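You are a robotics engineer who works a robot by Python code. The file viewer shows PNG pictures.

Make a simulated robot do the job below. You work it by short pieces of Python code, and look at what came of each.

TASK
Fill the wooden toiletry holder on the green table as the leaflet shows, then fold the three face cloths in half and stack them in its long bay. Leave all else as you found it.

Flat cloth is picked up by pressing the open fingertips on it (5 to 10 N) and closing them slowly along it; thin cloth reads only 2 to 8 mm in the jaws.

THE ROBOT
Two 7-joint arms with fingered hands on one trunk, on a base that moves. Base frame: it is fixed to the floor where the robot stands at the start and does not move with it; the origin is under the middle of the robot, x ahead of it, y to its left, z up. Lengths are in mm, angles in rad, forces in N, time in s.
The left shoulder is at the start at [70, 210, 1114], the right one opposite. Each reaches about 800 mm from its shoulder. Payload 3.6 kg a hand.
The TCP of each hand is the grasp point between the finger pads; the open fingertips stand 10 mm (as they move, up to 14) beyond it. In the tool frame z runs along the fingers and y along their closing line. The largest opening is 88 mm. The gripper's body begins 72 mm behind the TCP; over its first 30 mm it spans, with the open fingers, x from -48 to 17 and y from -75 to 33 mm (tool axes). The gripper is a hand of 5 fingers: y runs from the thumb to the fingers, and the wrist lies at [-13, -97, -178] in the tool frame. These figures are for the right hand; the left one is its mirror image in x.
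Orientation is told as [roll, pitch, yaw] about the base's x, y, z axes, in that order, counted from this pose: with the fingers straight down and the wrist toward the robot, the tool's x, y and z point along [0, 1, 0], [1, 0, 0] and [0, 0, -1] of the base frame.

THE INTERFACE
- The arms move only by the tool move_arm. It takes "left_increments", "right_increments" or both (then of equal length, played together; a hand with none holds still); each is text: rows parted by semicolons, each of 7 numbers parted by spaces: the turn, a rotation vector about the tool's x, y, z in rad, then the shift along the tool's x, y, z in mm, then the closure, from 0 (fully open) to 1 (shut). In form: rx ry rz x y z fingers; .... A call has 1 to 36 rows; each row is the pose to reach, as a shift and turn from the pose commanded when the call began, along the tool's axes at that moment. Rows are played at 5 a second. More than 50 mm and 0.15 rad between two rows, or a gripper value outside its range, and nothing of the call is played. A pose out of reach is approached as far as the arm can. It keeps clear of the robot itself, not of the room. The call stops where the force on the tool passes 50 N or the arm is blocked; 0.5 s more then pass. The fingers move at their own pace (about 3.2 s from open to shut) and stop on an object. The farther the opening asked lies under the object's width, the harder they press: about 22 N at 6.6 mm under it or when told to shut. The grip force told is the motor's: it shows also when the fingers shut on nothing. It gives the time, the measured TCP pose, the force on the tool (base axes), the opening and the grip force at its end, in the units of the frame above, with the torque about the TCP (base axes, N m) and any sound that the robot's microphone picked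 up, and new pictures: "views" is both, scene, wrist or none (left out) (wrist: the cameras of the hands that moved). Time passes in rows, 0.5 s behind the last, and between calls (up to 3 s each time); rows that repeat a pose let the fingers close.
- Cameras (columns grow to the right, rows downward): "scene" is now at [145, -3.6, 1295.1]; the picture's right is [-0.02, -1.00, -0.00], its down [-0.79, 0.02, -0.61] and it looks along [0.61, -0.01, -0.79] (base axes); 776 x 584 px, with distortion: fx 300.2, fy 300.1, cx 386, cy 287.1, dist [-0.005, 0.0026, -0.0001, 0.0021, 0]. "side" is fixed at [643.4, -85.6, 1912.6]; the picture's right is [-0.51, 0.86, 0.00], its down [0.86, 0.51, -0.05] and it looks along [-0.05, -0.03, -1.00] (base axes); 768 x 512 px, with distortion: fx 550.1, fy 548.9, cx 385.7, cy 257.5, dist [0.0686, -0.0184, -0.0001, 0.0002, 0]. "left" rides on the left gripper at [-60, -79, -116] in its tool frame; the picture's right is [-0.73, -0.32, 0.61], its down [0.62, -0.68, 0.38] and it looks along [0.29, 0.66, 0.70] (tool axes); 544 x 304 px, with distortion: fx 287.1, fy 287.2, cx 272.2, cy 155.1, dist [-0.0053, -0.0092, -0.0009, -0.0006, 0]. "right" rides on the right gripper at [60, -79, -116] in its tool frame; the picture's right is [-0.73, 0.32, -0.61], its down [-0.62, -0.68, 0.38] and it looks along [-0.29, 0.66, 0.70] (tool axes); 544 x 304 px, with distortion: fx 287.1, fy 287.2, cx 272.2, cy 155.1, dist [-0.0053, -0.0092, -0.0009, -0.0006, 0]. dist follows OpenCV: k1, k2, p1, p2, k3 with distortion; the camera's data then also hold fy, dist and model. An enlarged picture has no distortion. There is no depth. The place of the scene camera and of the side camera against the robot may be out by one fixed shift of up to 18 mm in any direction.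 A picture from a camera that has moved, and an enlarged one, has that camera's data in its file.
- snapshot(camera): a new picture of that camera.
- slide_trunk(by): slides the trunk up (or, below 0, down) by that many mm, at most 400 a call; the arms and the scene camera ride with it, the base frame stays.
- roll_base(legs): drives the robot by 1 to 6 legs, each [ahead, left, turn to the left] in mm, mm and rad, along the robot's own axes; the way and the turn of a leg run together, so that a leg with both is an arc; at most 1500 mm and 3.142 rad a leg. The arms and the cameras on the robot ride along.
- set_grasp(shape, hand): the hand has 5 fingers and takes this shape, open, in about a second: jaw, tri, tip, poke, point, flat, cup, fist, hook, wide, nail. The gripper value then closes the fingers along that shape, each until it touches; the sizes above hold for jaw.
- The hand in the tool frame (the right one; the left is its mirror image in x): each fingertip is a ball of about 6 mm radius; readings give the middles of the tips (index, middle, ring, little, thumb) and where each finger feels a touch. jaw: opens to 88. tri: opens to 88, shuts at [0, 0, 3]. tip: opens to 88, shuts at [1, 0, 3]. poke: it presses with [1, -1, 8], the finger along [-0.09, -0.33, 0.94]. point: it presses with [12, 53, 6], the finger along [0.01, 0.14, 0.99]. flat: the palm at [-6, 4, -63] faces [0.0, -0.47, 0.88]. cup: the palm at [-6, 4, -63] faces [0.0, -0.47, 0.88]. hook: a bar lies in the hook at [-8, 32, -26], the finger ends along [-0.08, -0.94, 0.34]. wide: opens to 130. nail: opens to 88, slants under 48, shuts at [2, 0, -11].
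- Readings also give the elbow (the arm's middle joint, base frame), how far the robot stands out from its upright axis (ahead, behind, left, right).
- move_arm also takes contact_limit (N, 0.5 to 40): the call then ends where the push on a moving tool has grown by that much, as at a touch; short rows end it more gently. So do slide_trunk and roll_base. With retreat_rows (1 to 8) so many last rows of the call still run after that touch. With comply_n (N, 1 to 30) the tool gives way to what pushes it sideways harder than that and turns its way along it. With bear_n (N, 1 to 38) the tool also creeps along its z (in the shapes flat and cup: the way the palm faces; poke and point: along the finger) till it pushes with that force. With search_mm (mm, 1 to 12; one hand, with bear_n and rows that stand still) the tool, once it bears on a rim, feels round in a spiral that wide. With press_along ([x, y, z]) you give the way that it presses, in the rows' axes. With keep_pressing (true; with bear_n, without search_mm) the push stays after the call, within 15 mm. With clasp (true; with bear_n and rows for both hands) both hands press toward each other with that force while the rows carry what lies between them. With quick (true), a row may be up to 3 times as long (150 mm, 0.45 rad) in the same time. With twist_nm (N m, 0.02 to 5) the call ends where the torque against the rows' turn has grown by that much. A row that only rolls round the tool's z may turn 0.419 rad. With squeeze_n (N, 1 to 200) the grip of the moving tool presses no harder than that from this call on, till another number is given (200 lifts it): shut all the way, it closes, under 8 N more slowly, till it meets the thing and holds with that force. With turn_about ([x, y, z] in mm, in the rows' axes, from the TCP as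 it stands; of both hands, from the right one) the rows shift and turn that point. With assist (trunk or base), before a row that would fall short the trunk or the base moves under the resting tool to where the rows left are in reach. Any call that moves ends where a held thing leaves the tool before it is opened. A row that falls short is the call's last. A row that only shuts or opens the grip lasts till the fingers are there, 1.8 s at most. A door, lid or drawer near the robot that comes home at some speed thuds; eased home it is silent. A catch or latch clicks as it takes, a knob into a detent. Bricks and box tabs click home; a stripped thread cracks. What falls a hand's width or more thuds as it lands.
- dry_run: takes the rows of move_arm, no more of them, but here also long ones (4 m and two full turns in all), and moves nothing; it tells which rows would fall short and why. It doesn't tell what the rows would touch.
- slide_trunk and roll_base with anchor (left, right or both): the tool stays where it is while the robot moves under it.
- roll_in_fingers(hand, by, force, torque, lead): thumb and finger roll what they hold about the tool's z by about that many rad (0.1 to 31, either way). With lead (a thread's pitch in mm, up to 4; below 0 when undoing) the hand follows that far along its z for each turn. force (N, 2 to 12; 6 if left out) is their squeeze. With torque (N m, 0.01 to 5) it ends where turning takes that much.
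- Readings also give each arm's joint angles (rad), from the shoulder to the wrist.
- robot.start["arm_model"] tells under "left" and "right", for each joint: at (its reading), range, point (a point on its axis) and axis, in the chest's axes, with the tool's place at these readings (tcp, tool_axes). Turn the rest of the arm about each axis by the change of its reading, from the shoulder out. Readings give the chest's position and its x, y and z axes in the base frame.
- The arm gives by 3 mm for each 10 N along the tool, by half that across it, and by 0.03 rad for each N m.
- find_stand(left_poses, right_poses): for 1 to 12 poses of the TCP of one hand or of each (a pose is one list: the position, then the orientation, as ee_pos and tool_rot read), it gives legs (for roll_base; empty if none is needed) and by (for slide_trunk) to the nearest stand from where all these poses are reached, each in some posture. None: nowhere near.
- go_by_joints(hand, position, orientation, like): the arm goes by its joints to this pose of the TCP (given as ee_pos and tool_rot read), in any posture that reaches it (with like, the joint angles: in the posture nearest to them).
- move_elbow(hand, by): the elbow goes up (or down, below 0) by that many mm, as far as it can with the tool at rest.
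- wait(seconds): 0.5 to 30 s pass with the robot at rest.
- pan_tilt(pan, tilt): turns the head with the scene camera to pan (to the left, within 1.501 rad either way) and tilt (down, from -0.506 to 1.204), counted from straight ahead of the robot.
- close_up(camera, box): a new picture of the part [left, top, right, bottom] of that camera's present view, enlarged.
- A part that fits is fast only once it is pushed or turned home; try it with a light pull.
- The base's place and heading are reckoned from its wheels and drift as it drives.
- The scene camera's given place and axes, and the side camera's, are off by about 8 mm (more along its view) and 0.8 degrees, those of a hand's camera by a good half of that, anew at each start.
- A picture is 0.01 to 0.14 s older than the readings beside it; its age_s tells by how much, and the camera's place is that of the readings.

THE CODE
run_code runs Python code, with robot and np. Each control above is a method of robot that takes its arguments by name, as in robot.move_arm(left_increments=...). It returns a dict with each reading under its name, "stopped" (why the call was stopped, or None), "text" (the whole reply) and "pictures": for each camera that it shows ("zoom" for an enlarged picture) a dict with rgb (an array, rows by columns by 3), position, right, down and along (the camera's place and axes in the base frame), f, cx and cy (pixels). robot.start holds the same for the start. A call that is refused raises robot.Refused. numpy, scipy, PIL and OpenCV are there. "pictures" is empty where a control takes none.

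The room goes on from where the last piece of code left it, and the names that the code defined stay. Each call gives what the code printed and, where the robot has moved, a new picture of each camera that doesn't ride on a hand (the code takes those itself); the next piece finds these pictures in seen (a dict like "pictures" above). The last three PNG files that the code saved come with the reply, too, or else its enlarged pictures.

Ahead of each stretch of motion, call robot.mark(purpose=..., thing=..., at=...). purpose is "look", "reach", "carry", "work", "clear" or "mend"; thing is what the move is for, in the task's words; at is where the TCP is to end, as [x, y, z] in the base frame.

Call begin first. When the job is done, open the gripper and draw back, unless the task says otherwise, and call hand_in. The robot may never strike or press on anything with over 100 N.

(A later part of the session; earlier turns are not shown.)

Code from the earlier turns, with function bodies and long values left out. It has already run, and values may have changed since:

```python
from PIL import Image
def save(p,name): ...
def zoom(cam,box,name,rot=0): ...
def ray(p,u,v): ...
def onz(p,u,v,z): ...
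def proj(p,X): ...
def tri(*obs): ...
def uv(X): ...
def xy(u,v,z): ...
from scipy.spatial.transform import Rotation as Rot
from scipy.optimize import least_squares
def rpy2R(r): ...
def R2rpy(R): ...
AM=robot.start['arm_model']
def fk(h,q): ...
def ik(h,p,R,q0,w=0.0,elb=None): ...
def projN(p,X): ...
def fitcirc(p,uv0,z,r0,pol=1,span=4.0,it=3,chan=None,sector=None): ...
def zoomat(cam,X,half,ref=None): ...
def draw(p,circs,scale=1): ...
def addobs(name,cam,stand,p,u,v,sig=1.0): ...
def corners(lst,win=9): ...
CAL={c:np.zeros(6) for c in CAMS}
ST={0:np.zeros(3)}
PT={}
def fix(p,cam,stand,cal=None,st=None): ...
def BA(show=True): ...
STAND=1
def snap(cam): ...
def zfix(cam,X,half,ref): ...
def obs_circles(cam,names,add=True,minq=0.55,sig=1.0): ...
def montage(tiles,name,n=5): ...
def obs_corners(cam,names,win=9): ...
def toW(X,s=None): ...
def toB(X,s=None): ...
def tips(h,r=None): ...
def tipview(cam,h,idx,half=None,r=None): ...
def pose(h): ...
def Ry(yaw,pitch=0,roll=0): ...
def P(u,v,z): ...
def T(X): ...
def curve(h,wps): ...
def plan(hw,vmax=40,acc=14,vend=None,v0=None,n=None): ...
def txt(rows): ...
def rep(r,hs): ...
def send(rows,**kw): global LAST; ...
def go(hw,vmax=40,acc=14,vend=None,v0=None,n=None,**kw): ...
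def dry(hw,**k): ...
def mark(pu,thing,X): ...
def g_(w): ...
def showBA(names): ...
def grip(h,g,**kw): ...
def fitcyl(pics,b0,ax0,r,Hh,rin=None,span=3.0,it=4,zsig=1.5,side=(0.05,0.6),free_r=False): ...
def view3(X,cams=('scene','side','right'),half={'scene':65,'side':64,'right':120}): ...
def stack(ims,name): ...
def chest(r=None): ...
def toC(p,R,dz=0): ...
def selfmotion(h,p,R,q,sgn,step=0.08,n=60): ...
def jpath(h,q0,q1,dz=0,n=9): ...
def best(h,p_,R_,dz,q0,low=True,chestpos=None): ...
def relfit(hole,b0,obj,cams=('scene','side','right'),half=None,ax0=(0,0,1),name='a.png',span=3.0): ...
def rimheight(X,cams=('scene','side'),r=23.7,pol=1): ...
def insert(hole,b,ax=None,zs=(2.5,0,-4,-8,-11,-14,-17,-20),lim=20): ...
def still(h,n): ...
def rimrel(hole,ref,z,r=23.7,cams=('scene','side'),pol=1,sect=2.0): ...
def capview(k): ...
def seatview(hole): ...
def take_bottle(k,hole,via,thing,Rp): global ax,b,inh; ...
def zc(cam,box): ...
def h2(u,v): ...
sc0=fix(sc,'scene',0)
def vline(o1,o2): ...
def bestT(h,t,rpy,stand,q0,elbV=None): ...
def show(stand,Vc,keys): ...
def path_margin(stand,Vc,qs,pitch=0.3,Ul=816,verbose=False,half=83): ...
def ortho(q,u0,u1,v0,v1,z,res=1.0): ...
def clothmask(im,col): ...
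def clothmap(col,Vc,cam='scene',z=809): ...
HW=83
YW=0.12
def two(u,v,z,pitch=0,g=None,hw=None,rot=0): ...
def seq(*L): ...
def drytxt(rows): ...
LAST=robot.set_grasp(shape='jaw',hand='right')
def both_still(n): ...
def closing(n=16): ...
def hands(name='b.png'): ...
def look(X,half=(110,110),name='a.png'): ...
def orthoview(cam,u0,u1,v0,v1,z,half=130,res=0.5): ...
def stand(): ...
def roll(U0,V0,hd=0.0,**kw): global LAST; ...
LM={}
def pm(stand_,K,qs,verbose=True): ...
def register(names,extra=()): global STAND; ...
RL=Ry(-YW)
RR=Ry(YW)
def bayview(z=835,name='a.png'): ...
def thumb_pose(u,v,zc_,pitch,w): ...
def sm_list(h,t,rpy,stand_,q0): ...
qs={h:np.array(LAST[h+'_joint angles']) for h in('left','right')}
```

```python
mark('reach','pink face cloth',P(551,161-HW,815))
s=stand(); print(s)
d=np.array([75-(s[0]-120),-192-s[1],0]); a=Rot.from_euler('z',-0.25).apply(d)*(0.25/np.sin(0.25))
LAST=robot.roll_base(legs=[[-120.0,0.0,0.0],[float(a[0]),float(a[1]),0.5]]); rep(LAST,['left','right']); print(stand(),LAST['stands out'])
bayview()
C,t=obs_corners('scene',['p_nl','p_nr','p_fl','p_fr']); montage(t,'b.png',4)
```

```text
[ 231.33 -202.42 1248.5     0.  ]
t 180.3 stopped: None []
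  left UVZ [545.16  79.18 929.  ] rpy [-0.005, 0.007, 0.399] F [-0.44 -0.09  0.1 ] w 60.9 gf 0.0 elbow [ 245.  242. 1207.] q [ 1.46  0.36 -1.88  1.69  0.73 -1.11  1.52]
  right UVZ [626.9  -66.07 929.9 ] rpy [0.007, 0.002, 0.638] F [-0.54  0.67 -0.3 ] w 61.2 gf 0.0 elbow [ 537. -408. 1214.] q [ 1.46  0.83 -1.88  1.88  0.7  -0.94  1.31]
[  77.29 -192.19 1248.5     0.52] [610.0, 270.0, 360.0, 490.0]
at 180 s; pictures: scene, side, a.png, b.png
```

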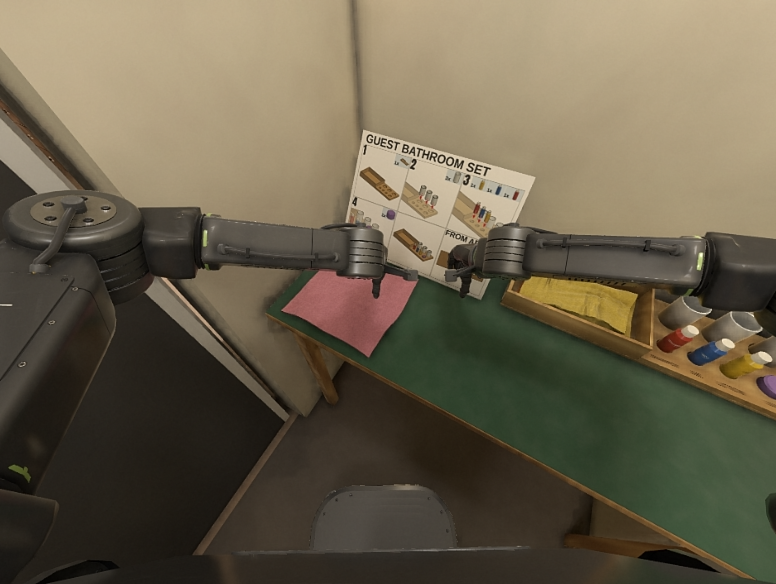

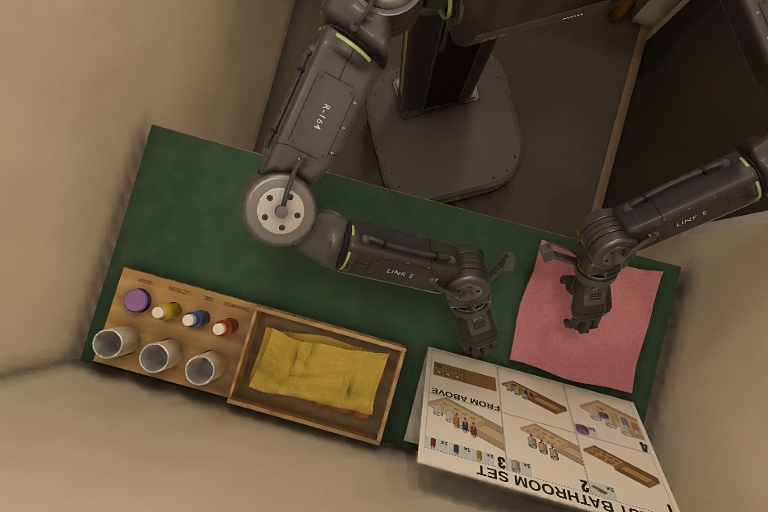

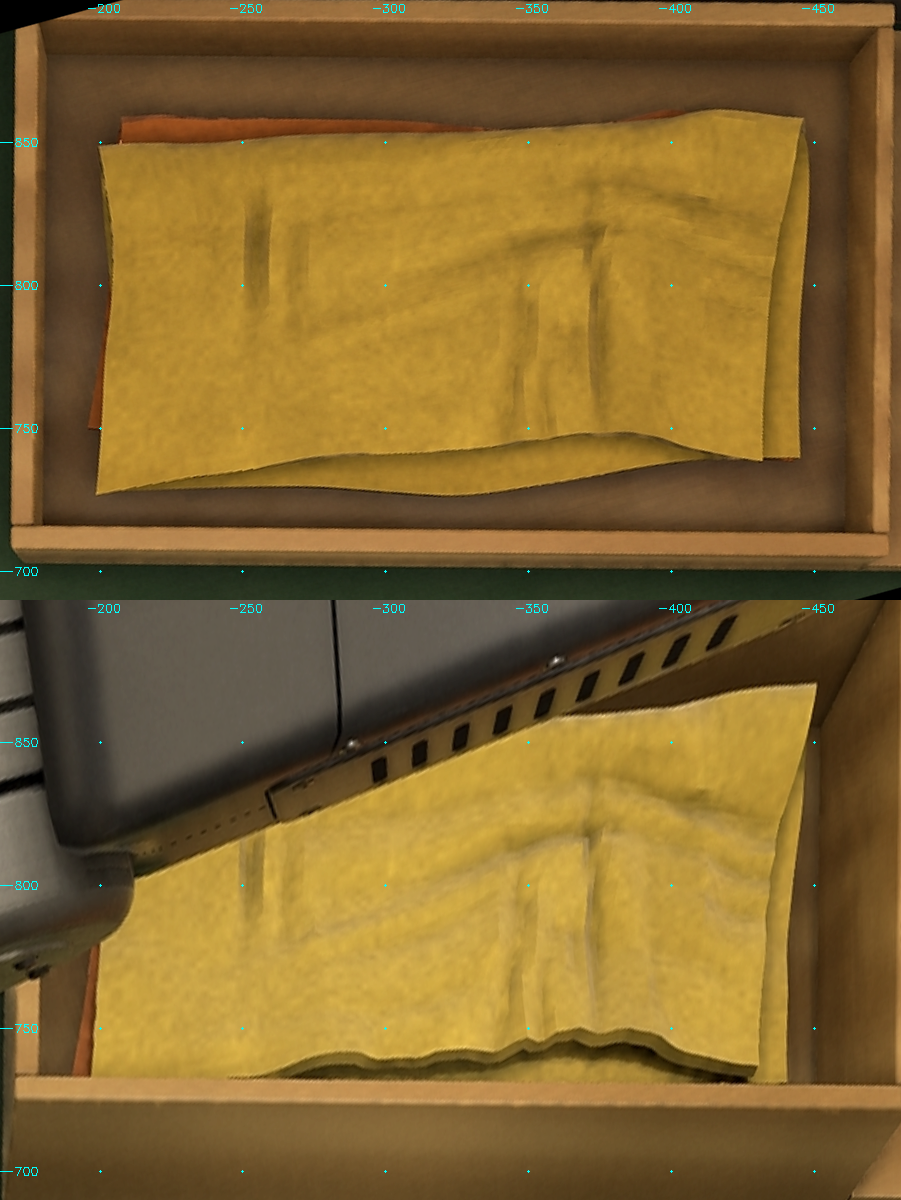

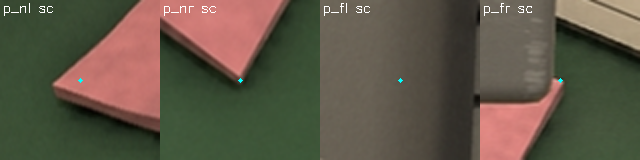

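```python
ob=[(PT['p_nl'],C[0][2],C[0][3]+[-13,2]),(PT['p_nr'],C[1][2],C[1][3]+[0,-1.5]),(PT['p_fr'],C[3][2],C[3][3])]
ims=[]
for k in('S1','S2','S3'):
    X=PT[k]+[0,0,73.5]; q=zfix('side',X,64,snap('side'))[1]; c,rr,ql,E=fitcirc(q,projN(q,X)[0],X[2],10.2,pol=-1,span=5,it=4); LM[k]=c; print(k,uv(c),rr,ql)
    p_,q=zfix('scene',c,65,snap('scene')); ims.append(draw(q,[(c,10.2)]))
stack(ims,'a.png')
def reg2(ob):
    global STAND
    new=max(ST)+1; ST[new]=ST[STAND].copy()
    def f(s):
        st=dict(ST); st[new]=s; rs=[]
        for X,p_,c in ob: rs+=list((onz(fix(p_,'scene',new,CAL,st),float(c[0]),float(c[1]),X[2])-X)[:2])
        return np.r_[rs,(s-ST[STAND])*[0.05,0.05,30]]
    so=least_squares(f,ST[new],x_scale=[1,1,.001]); ST[new]=so.x; STAND=new; print('registered',so.x*[1,1,1000],'res',np.round(so.fun[:-3],1))
reg2(ob)
ims=[]
for k in('S1','S2','S3'):
    p_,q=zfix('scene',LM[k],65,snap('scene')); ims.append(draw(q,[(LM[k],10.2)]))
stack(ims,'b.png')
scF=fix(snap('scene'),'scene',STAND)
print('wall foot',uv(onz(scF,344,359,0)),uv(onz(scF,306,416,0)),'corner',vline((scF,358,90),(sc0,70,80)), 'table nl',uv(onz(scF,266,314,802)))
print(stand())
```

```text
S1 [ 757.3  -514.14  898.39] 11.899393335164161 0.4305555555555556
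S2 [ 757.08 -573.96  898.4 ] 10.337315048042152 0.9027777777777778
S3 [ 757.62 -630.74  898.39] 10.326560154783003 0.9305555555555556
registered [ 6.05 -6.03  1.65] res [ 0.1  0.  -0.1 -0.1  0.   0.1]
wall foot [649.05 352.35   0.  ] [339.18 350.89   0.  ] corner [900.09 338.3    0.  ] table nl [403.73 315.62 802.  ]
[  80.38 -195.9  1248.5     0.52]
at 180 s; pictures: a.png, b.png
```

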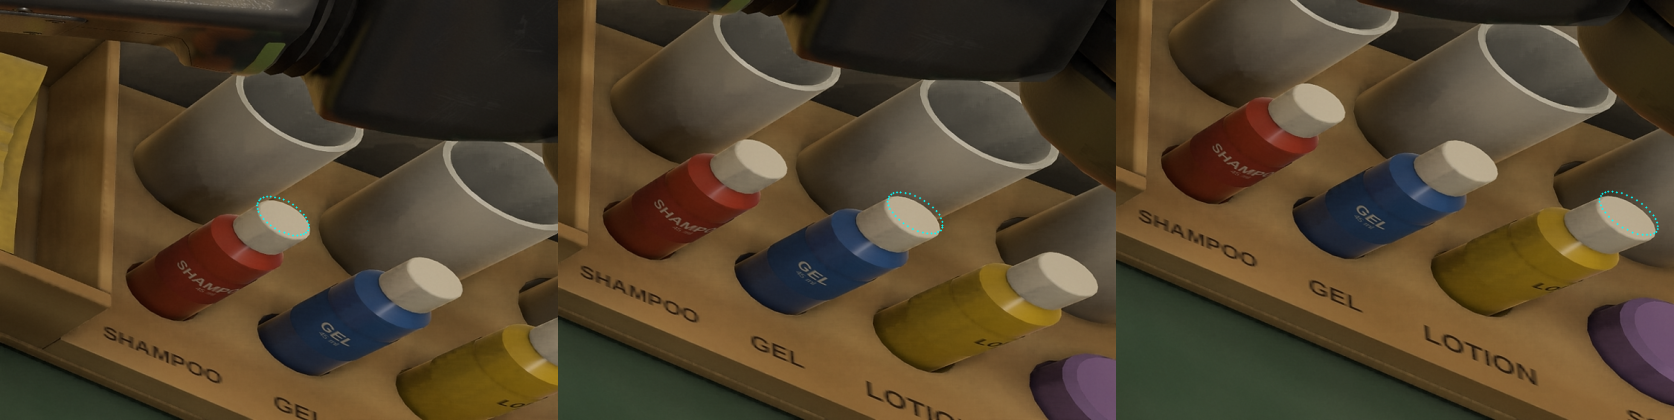

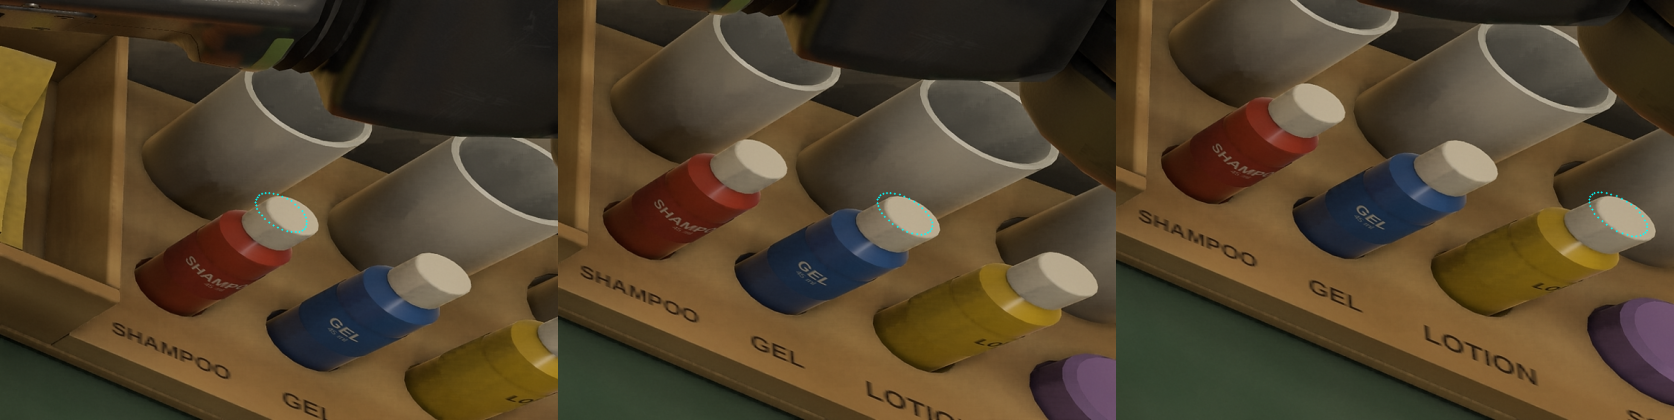

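```python
uc,vc=552.5,159.0
wd=seq(two(565,110,900,0,g_(62),rot=0.18),two(uc+1,vc-3,850,0,g_(62),rot=0.01),two(uc,vc,817,0,g_(62)))
wc=seq(two(uc,vc,809),two(uc,vc-5,900),two(548,90,946,rot=0.15),two(533,-80,950,rot=0.52))
rows=plan({h:wd[h]+wc[h] for h in wd},vmax=48,acc=30); s=drytxt(rows); print(len(rows['left']),s)
if 'every row' in s[0]:
    r=go(wd,vmax=28,acc=8); print(r['stands out'])
    if r['stopped'] is None:
        r=send(both_still(4),bear_n=7); look(xy(uc,vc,815),(110,130),'b.png')
```

```text
15 ['every row is in reach']
t 184.0 stopped: None []
  left UVZ [552.58 241.88 817.5 ] rpy [0.0, -0.002, -0.117] F [-0.5   0.45 -0.2 ] w 60.9 gf 0.1 elbow [ 210.  257. 1158.] q [ 1.28  0.48 -1.97  1.05  1.65 -0.33 -0.06]
  right UVZ [552.14  76.22 817.1 ] rpy [-0.002, -0.007, 0.12] F [-1.02  0.07  0.  ] w 61.2 gf 0.0 elbow [ 493. -200. 1143.] q [ 1.26  0.08 -2.    1.28  0.68 -1.26  2.  ]
[690.0, 270.0, 400.0, 280.0]
t 185.4 stopped: None []
  left UVZ [552.72 241.63 811.5 ] rpy [0.003, -0.007, -0.117] F [-0.38  1.25  6.4 ] w 60.9 gf 0.0 elbow [ 211.  253. 1151.] q [ 1.26  0.47 -1.95  1.01  1.66 -0.33 -0.1 ]
  right UVZ [552.42  75.73 811.9 ] rpy [-0.002, -0.009, 0.12] F [-0.49 -0.28  7.1 ] w 60.9 gf 0.0 elbow [ 491. -200. 1139.] q [ 1.24  0.07 -2.    1.26  0.67 -1.24  2.  ]
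at 185 s; pictures: scene, side, b.png
```

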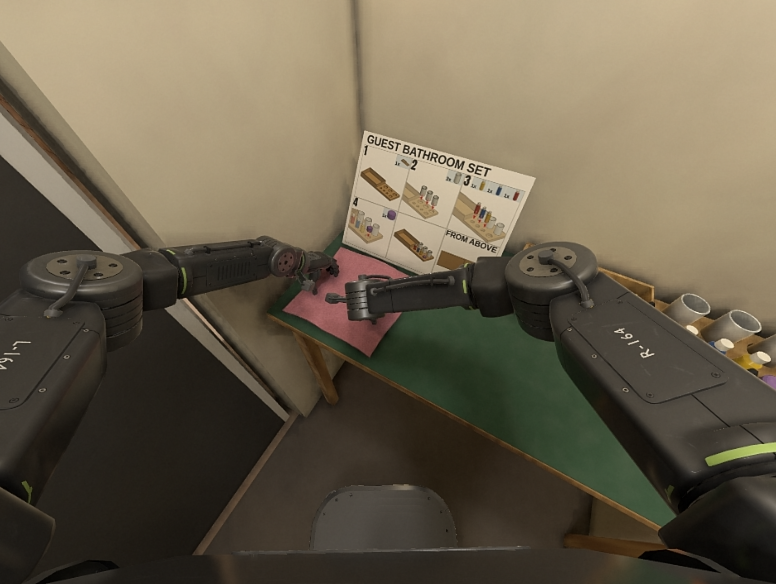

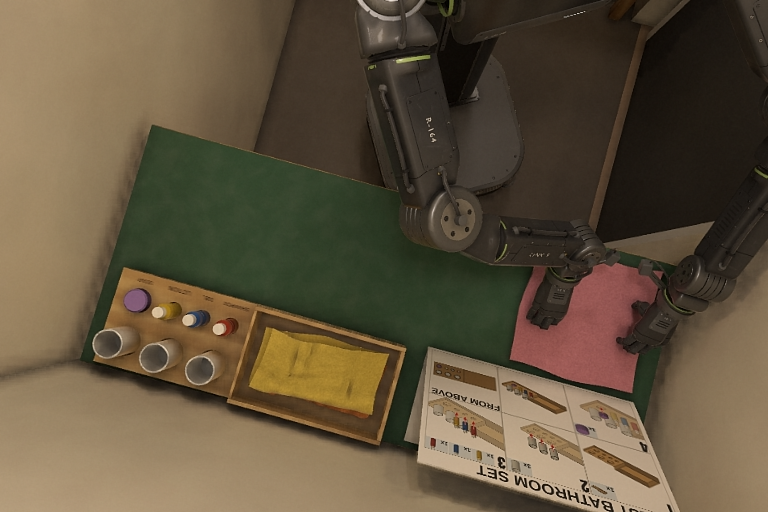

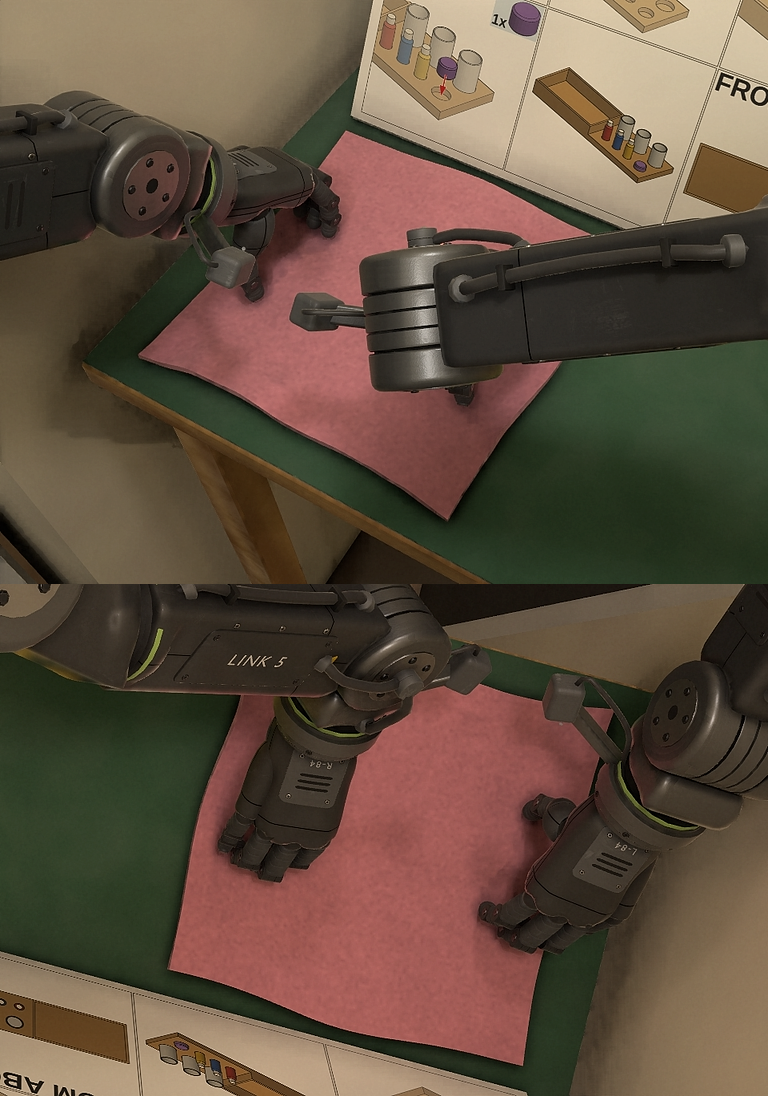

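```python
mark('work','pink face cloth',pose('right')[0])
r=send(closing(14),bear_n=7); print(r['left_fingertips'],r['right_fingertips'])
hands(); Image.fromarray(np.hstack([orthoview(c,420,700,10,310,809) for c in('scene','side')])).save('a.png')
```

```text
t 191.5 stopped: None []
  left UVZ [554.26 241.94 811.5 ] rpy [0.002, -0.009, -0.117] F [1.85 1.46 7.9 ] w 10.8 gf 22.4 elbow [ 211.  252. 1150.] q [ 1.25  0.47 -1.94  1.01  1.67 -0.33 -0.11]
  right UVZ [553.79  77.32 811.6 ] rpy [0.002, -0.014, 0.122] F [2.2  1.57 9.1 ] w 12.6 gf 21.9 elbow [ 490. -198. 1138.] q [ 1.24  0.07 -2.    1.25  0.67 -1.24  2.  ]
[[-7.1, 12.6, 2.6], [8.8, 12.2, 3.0], [23.1, 8.1, 0.2], [36.9, 9.6, -11.0], [-2.7, -1.9, -0.7]] [[3.9, 15.1, 2.5], [-9.0, 13.9, 2.8], [-23.2, 8.5, -0.4], [-35.9, 10.3, -9.5], [0.7, -0.6, -1.5]]
at 192 s; pictures: scene, side, b.png, a.png
```

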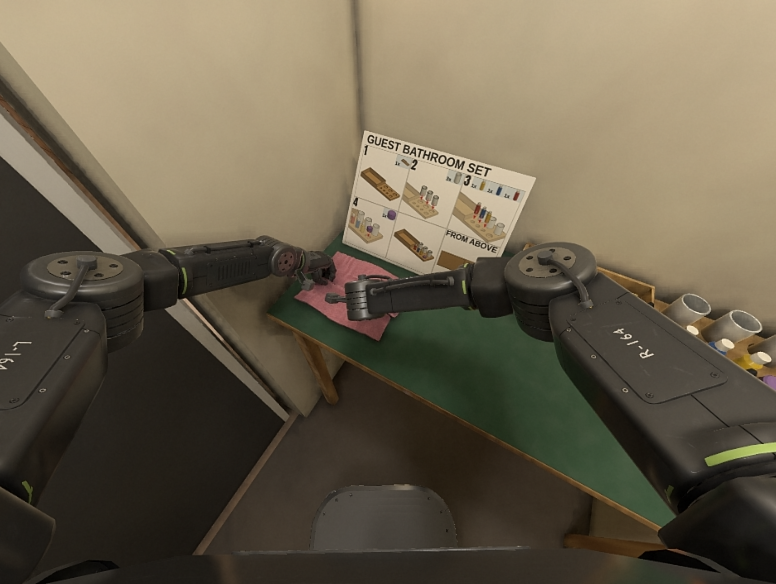

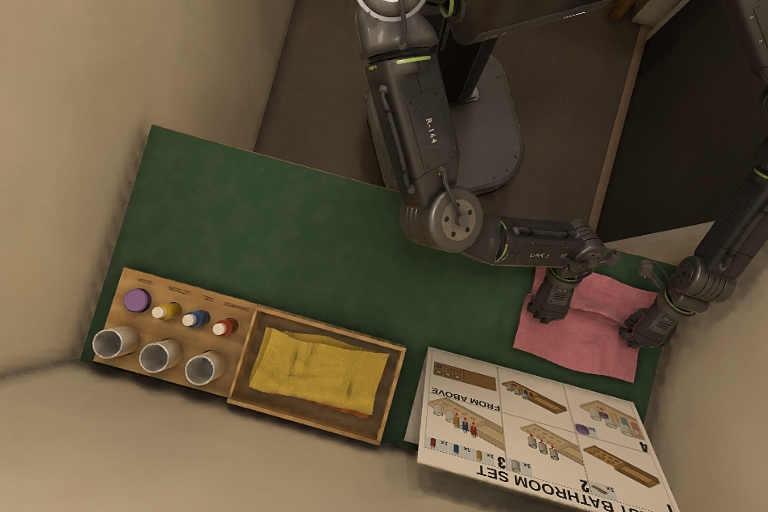

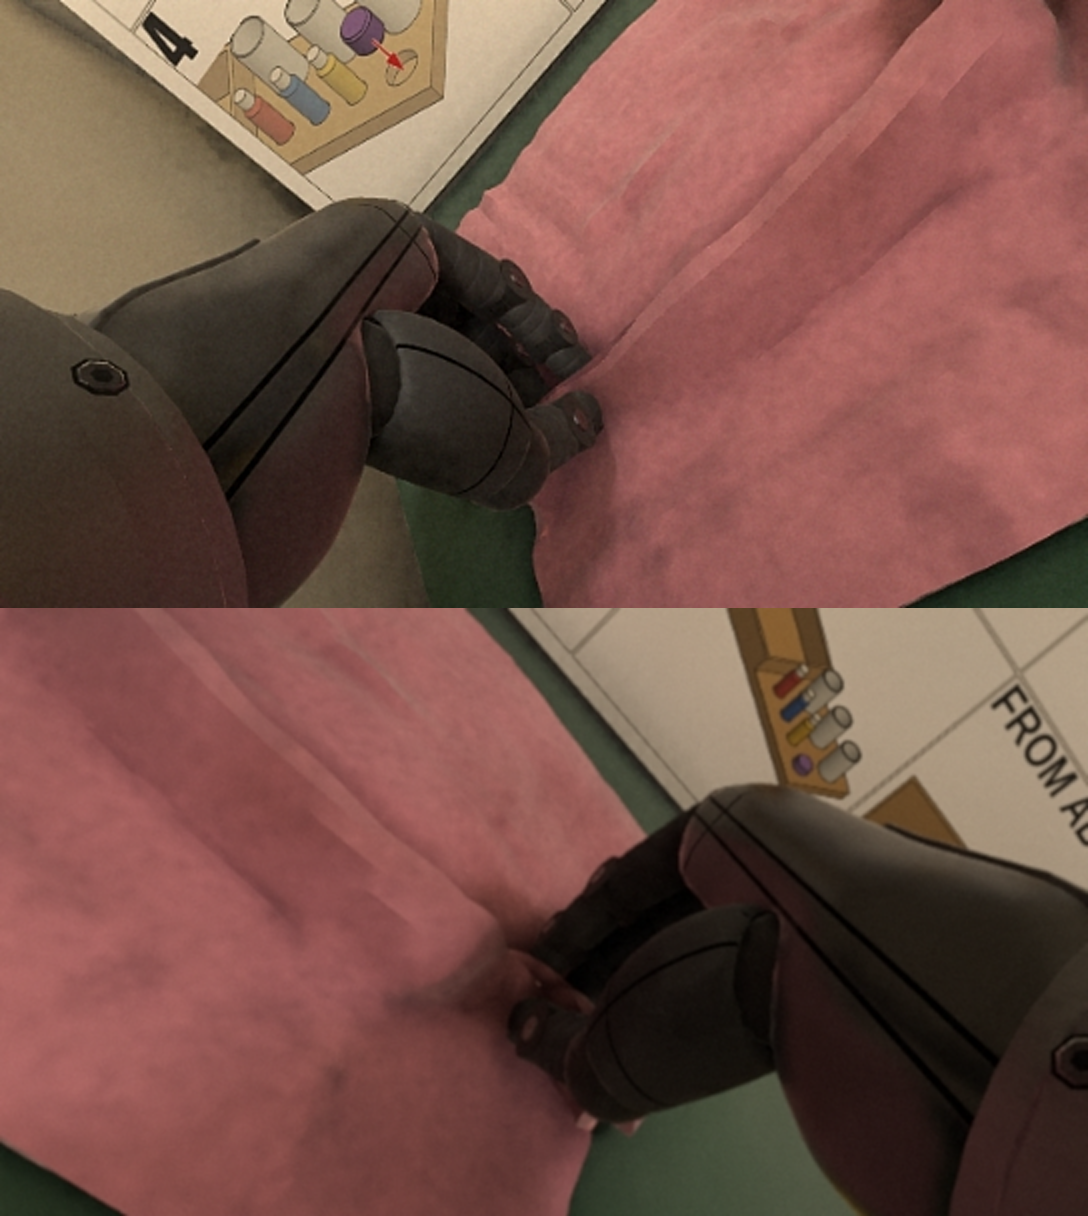

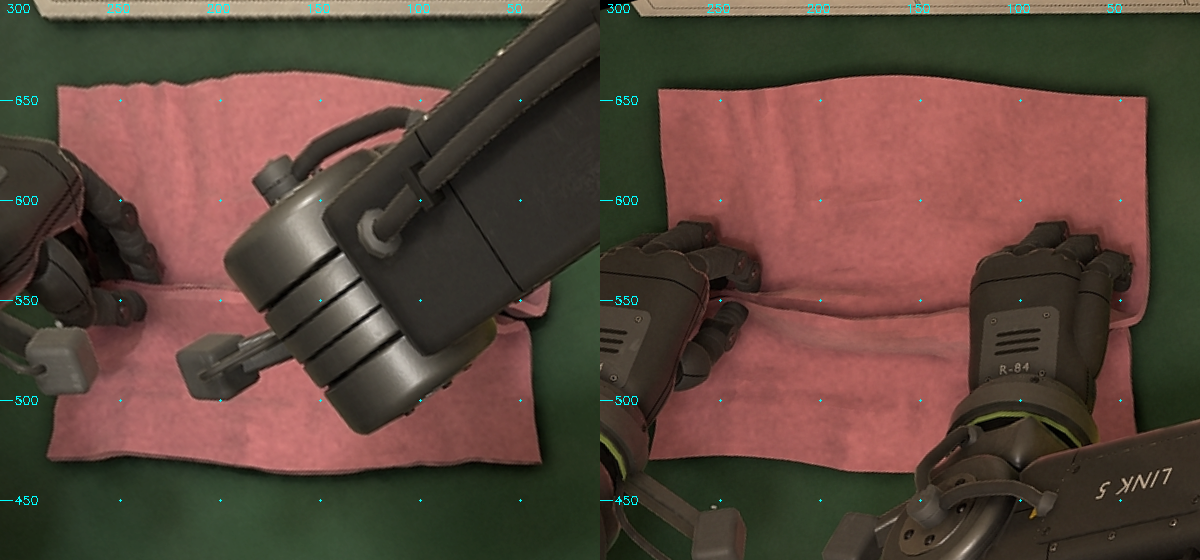

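```python
s=stand(); cc=np.array([s[0],s[1],0])+Rot.from_euler('z',s[3]).apply([455,-123,0]); print(cc)
w=seq(two(554,159.6,848,hw=82.3),two(553,150,905,hw=82.3,rot=0.02),two(548,85,948,hw=82.3,rot=0.17),two(542,5,952,hw=82.3,rot=0.35),two(cc[0],cc[1],952,hw=82.3,rot=s[3]))
print(drytxt(plan(w,vmax=24,acc=7)))
r=go(w,vmax=24,acc=7); print(r['stands out'])
hands(); look(xy(cc[0],cc[1],880),(110,130))
```

```text
[536.51 -77.51   0.  ]
['every row is in reach']
t 197.1 stopped: None []
  left UVZ [493.92  -5.82 948.8 ] rpy [-0.0, 0.009, 0.393] F [-0.11 -0.39 -0.1 ] w 9.1 gf 22.2 elbow [ 279.  208. 1247.] q [ 1.61  0.22 -2.    1.94  0.77 -1.27  1.85]
  right UVZ [ 576.88 -149.72  947.9 ] rpy [0.005, 0.012, 0.639] F [-0.86  0.65 -0.7 ] w 11.2 gf 21.7 elbow [ 518. -482. 1254.] q [ 1.7   1.06 -2.17  2.23  0.61 -0.95  1.45]
[500.0, 270.0, 320.0, 540.0]
at 198 s; pictures: scene, side, b.png, a.png
```

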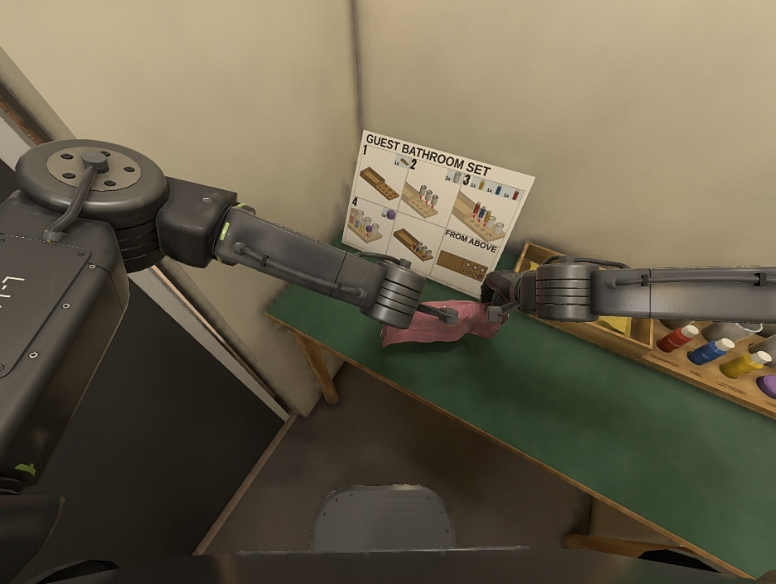

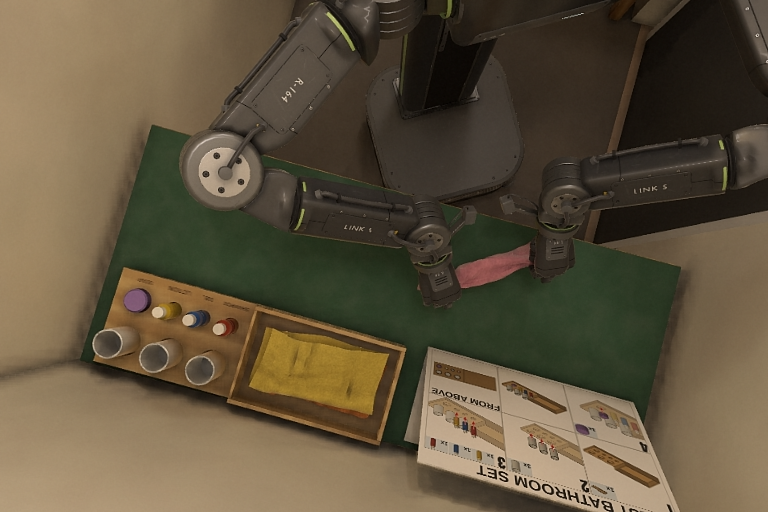

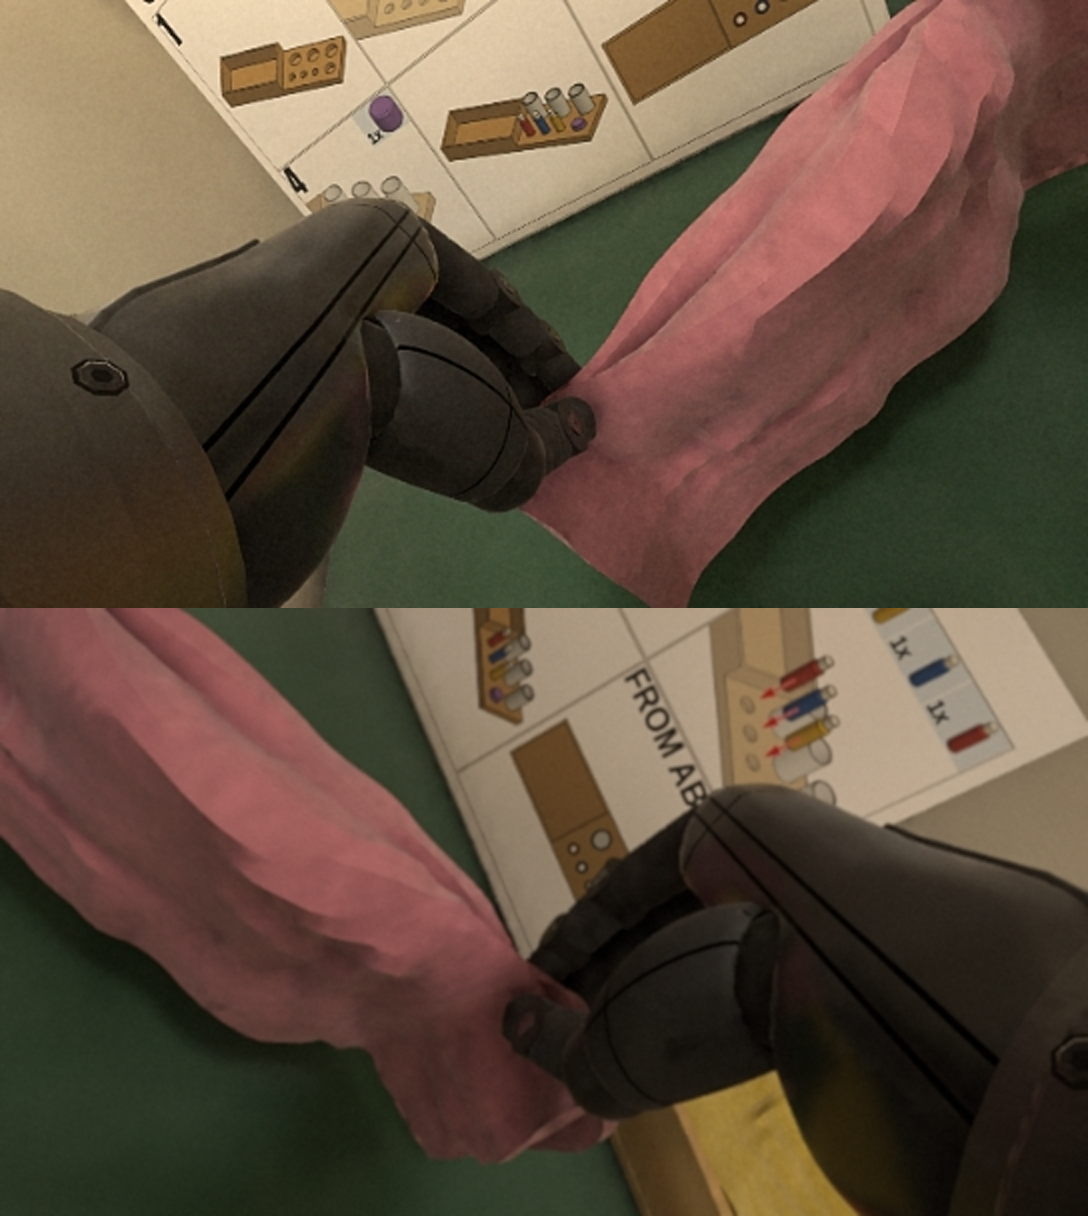

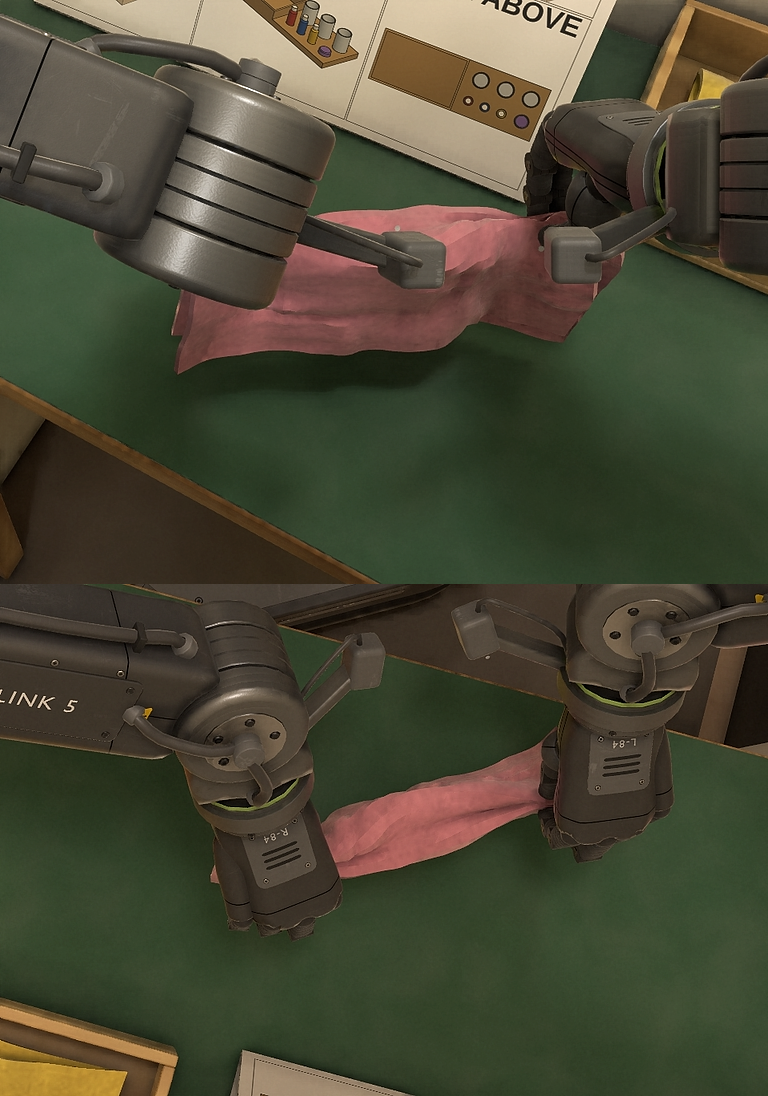

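```python
mark('carry','pink face cloth',P(835,-323-82,862))
roll(228,-200,0.0)
ims=[]
for k in('S2','S3'):
    p_,q=zfix('scene',LM[k],65,snap('scene')); ims.append(draw(q,[(LM[k],10.2)]))
qs_=zfix('side',xy(837,-615,895),65,snap('side'))[1]; ob=[]
for k in('H1','H2','H3'):
    b_=fitcirc(qs_,projN(qs_,LM[k])[0],895.5,23.7,span=7,it=4); p_,q=zfix('scene',b_[0],65,snap('scene')); a=fitcirc(q,projN(q,b_[0])[0],895.5,23.7,span=8,it=5)
    print(k,uv(b_[0]),b_[2],'scene-side',uv(a[0]-b_[0]),a[1],a[2])
    if a[2]>0.5 and b_[2]>0.8: ob.append((b_[0],p_,projN(q,a[0])[0]))
stack(ims,'b.png'); bayview()
```

```text
t 200.8 stopped: None []
  left UVZ [ 682.55 -235.25  948.6 ] rpy [0.0, 0.009, -0.115] F [-0.23 -0.46  0.1 ] w 9.1 gf 21.6 elbow [ 599.   57. 1247.] q [ 1.61  0.22 -2.    1.94  0.77 -1.27  1.85]
  right UVZ [ 684.55 -401.06  948.2 ] rpy [0.005, 0.012, 0.129] F [-0.37  0.93 -0.5 ] w 7.3 gf 21.8 elbow [ 472. -662. 1254.] q [ 1.7   1.06 -2.17  2.23  0.61 -0.95  1.45]
  stand [ 227.51 -198.12 1248.1     0.01] [500.0, 270.0, 320.0, 540.0]
H1 [ 839.74 -528.    895.5 ] 1.0 scene-side [ 3.85 -4.59  0.  ] 23.745535248583195 0.9027777777777778
H2 [ 839.24 -614.16  895.5 ] 1.0 scene-side [-2.53  3.04  0.  ] 26.853752800054707 0.3333333333333333
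H3 [ 835.75 -701.96  895.5 ] 1.0 scene-side [2.15 3.8  0.  ] 25.56505310720728 0.3472222222222222
at 202 s; pictures: scene, side, b.png, a.png
```

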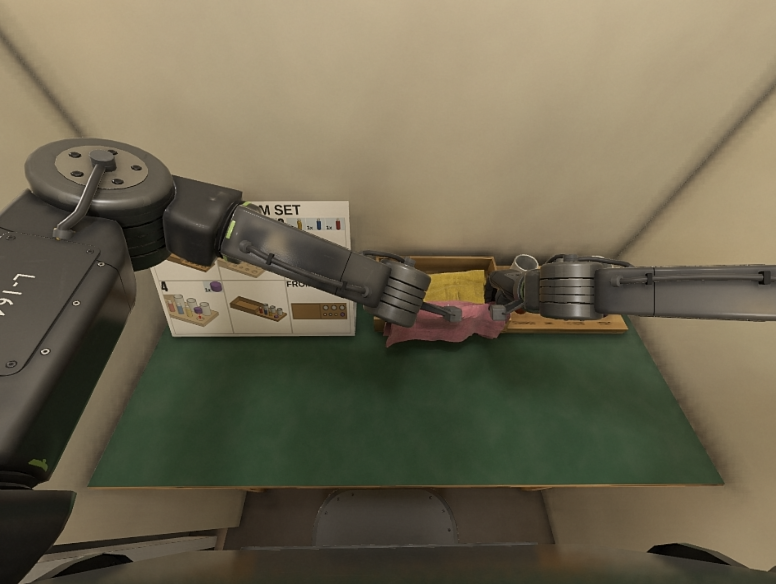

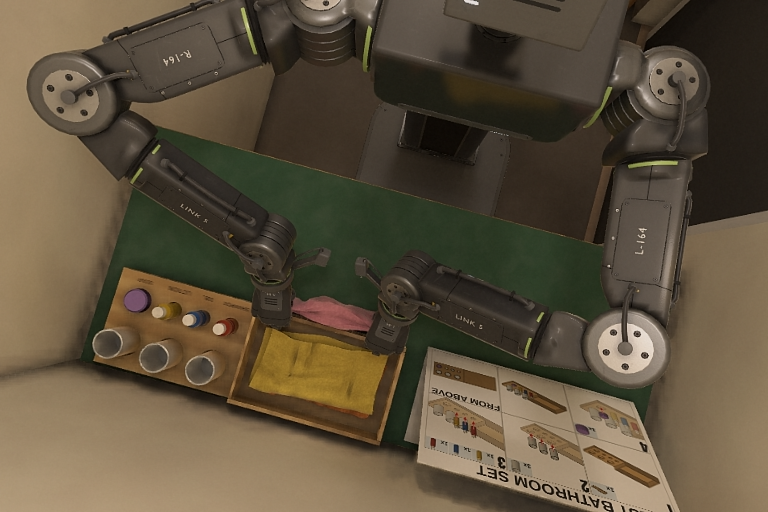

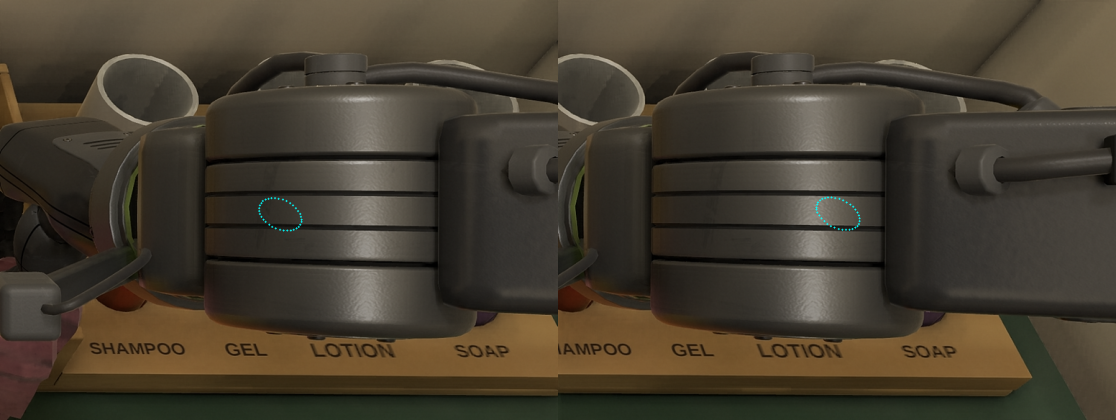

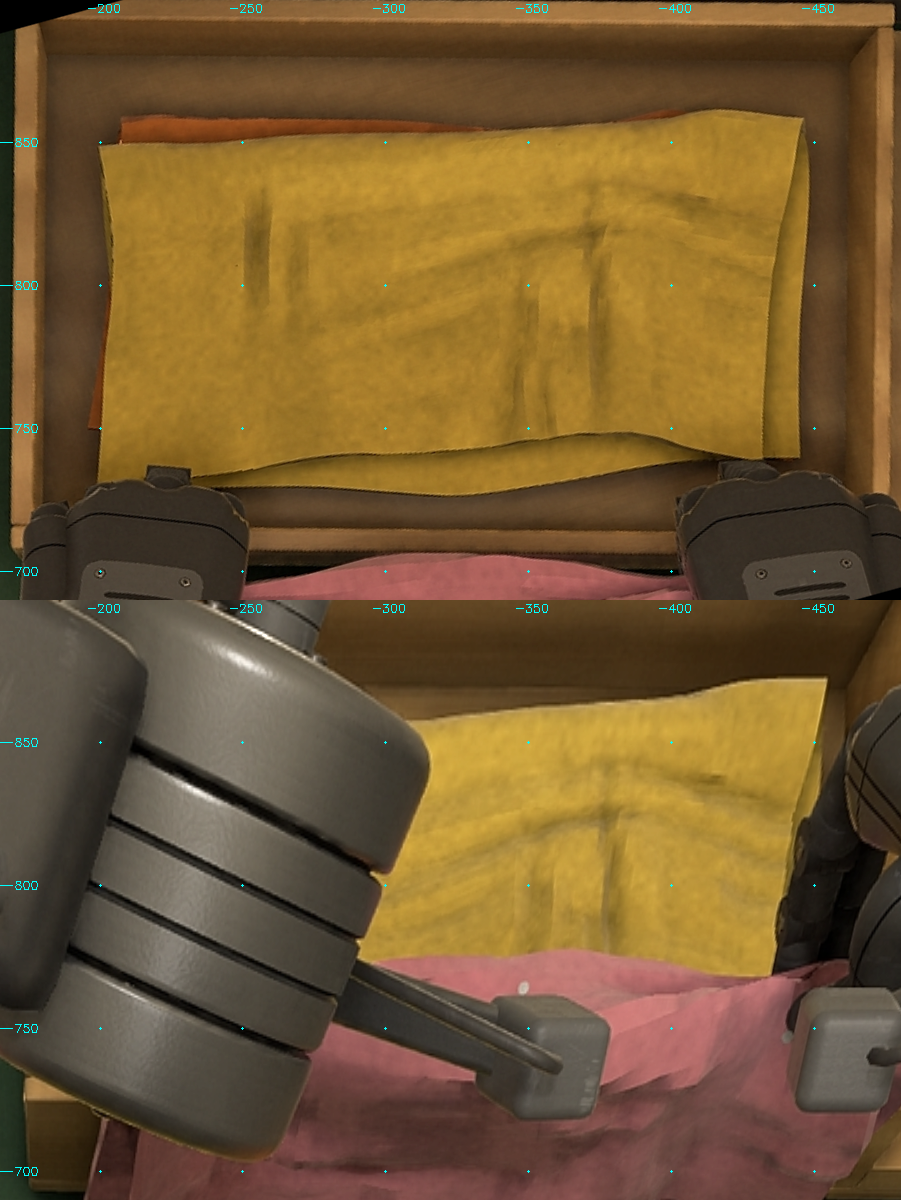

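```python
new=max(ST)+1; ST[new]=ST[STAND]+np.r_[xy(-3.3,3.4,0)[:2],0]; STAND=new
wl=seq(two(728,-322,950,0.08,hw=83),two(780,-322,922,0.18,hw=83),two(824,-322,880,0.25,hw=83))
s=drytxt(plan({h:wl[h]+seq(two(840,-322,864,0.2))[h] for h in wl})); print(s)
if 'every row' in s[0]:
    r=go(wl,vmax=20,acc=8); bayview(845); hands()
```

```text
['every row is in reach']
t 204.9 stopped: None []
  left UVZ [ 824.37 -239.53  879.7 ] rpy [-0.003, 0.251, -0.119] F [-1.16 -0.82 -0.9 ] w 7.3 gf 22.2 elbow [ 591.  -16. 1183.] q [ 1.39 -0.02 -1.91  0.91  1.27 -0.95  1.  ]
  right UVZ [ 824.16 -405.46  880.5 ] rpy [-0.002, 0.246, 0.122] F [-0.88  0.55 -0.8 ] w 7.0 gf 22.1 elbow [ 560. -560. 1228.] q [ 1.54  0.62 -2.12  1.33  1.36 -0.71  0.79]
at 205 s; pictures: scene, side, a.png, b.png
```

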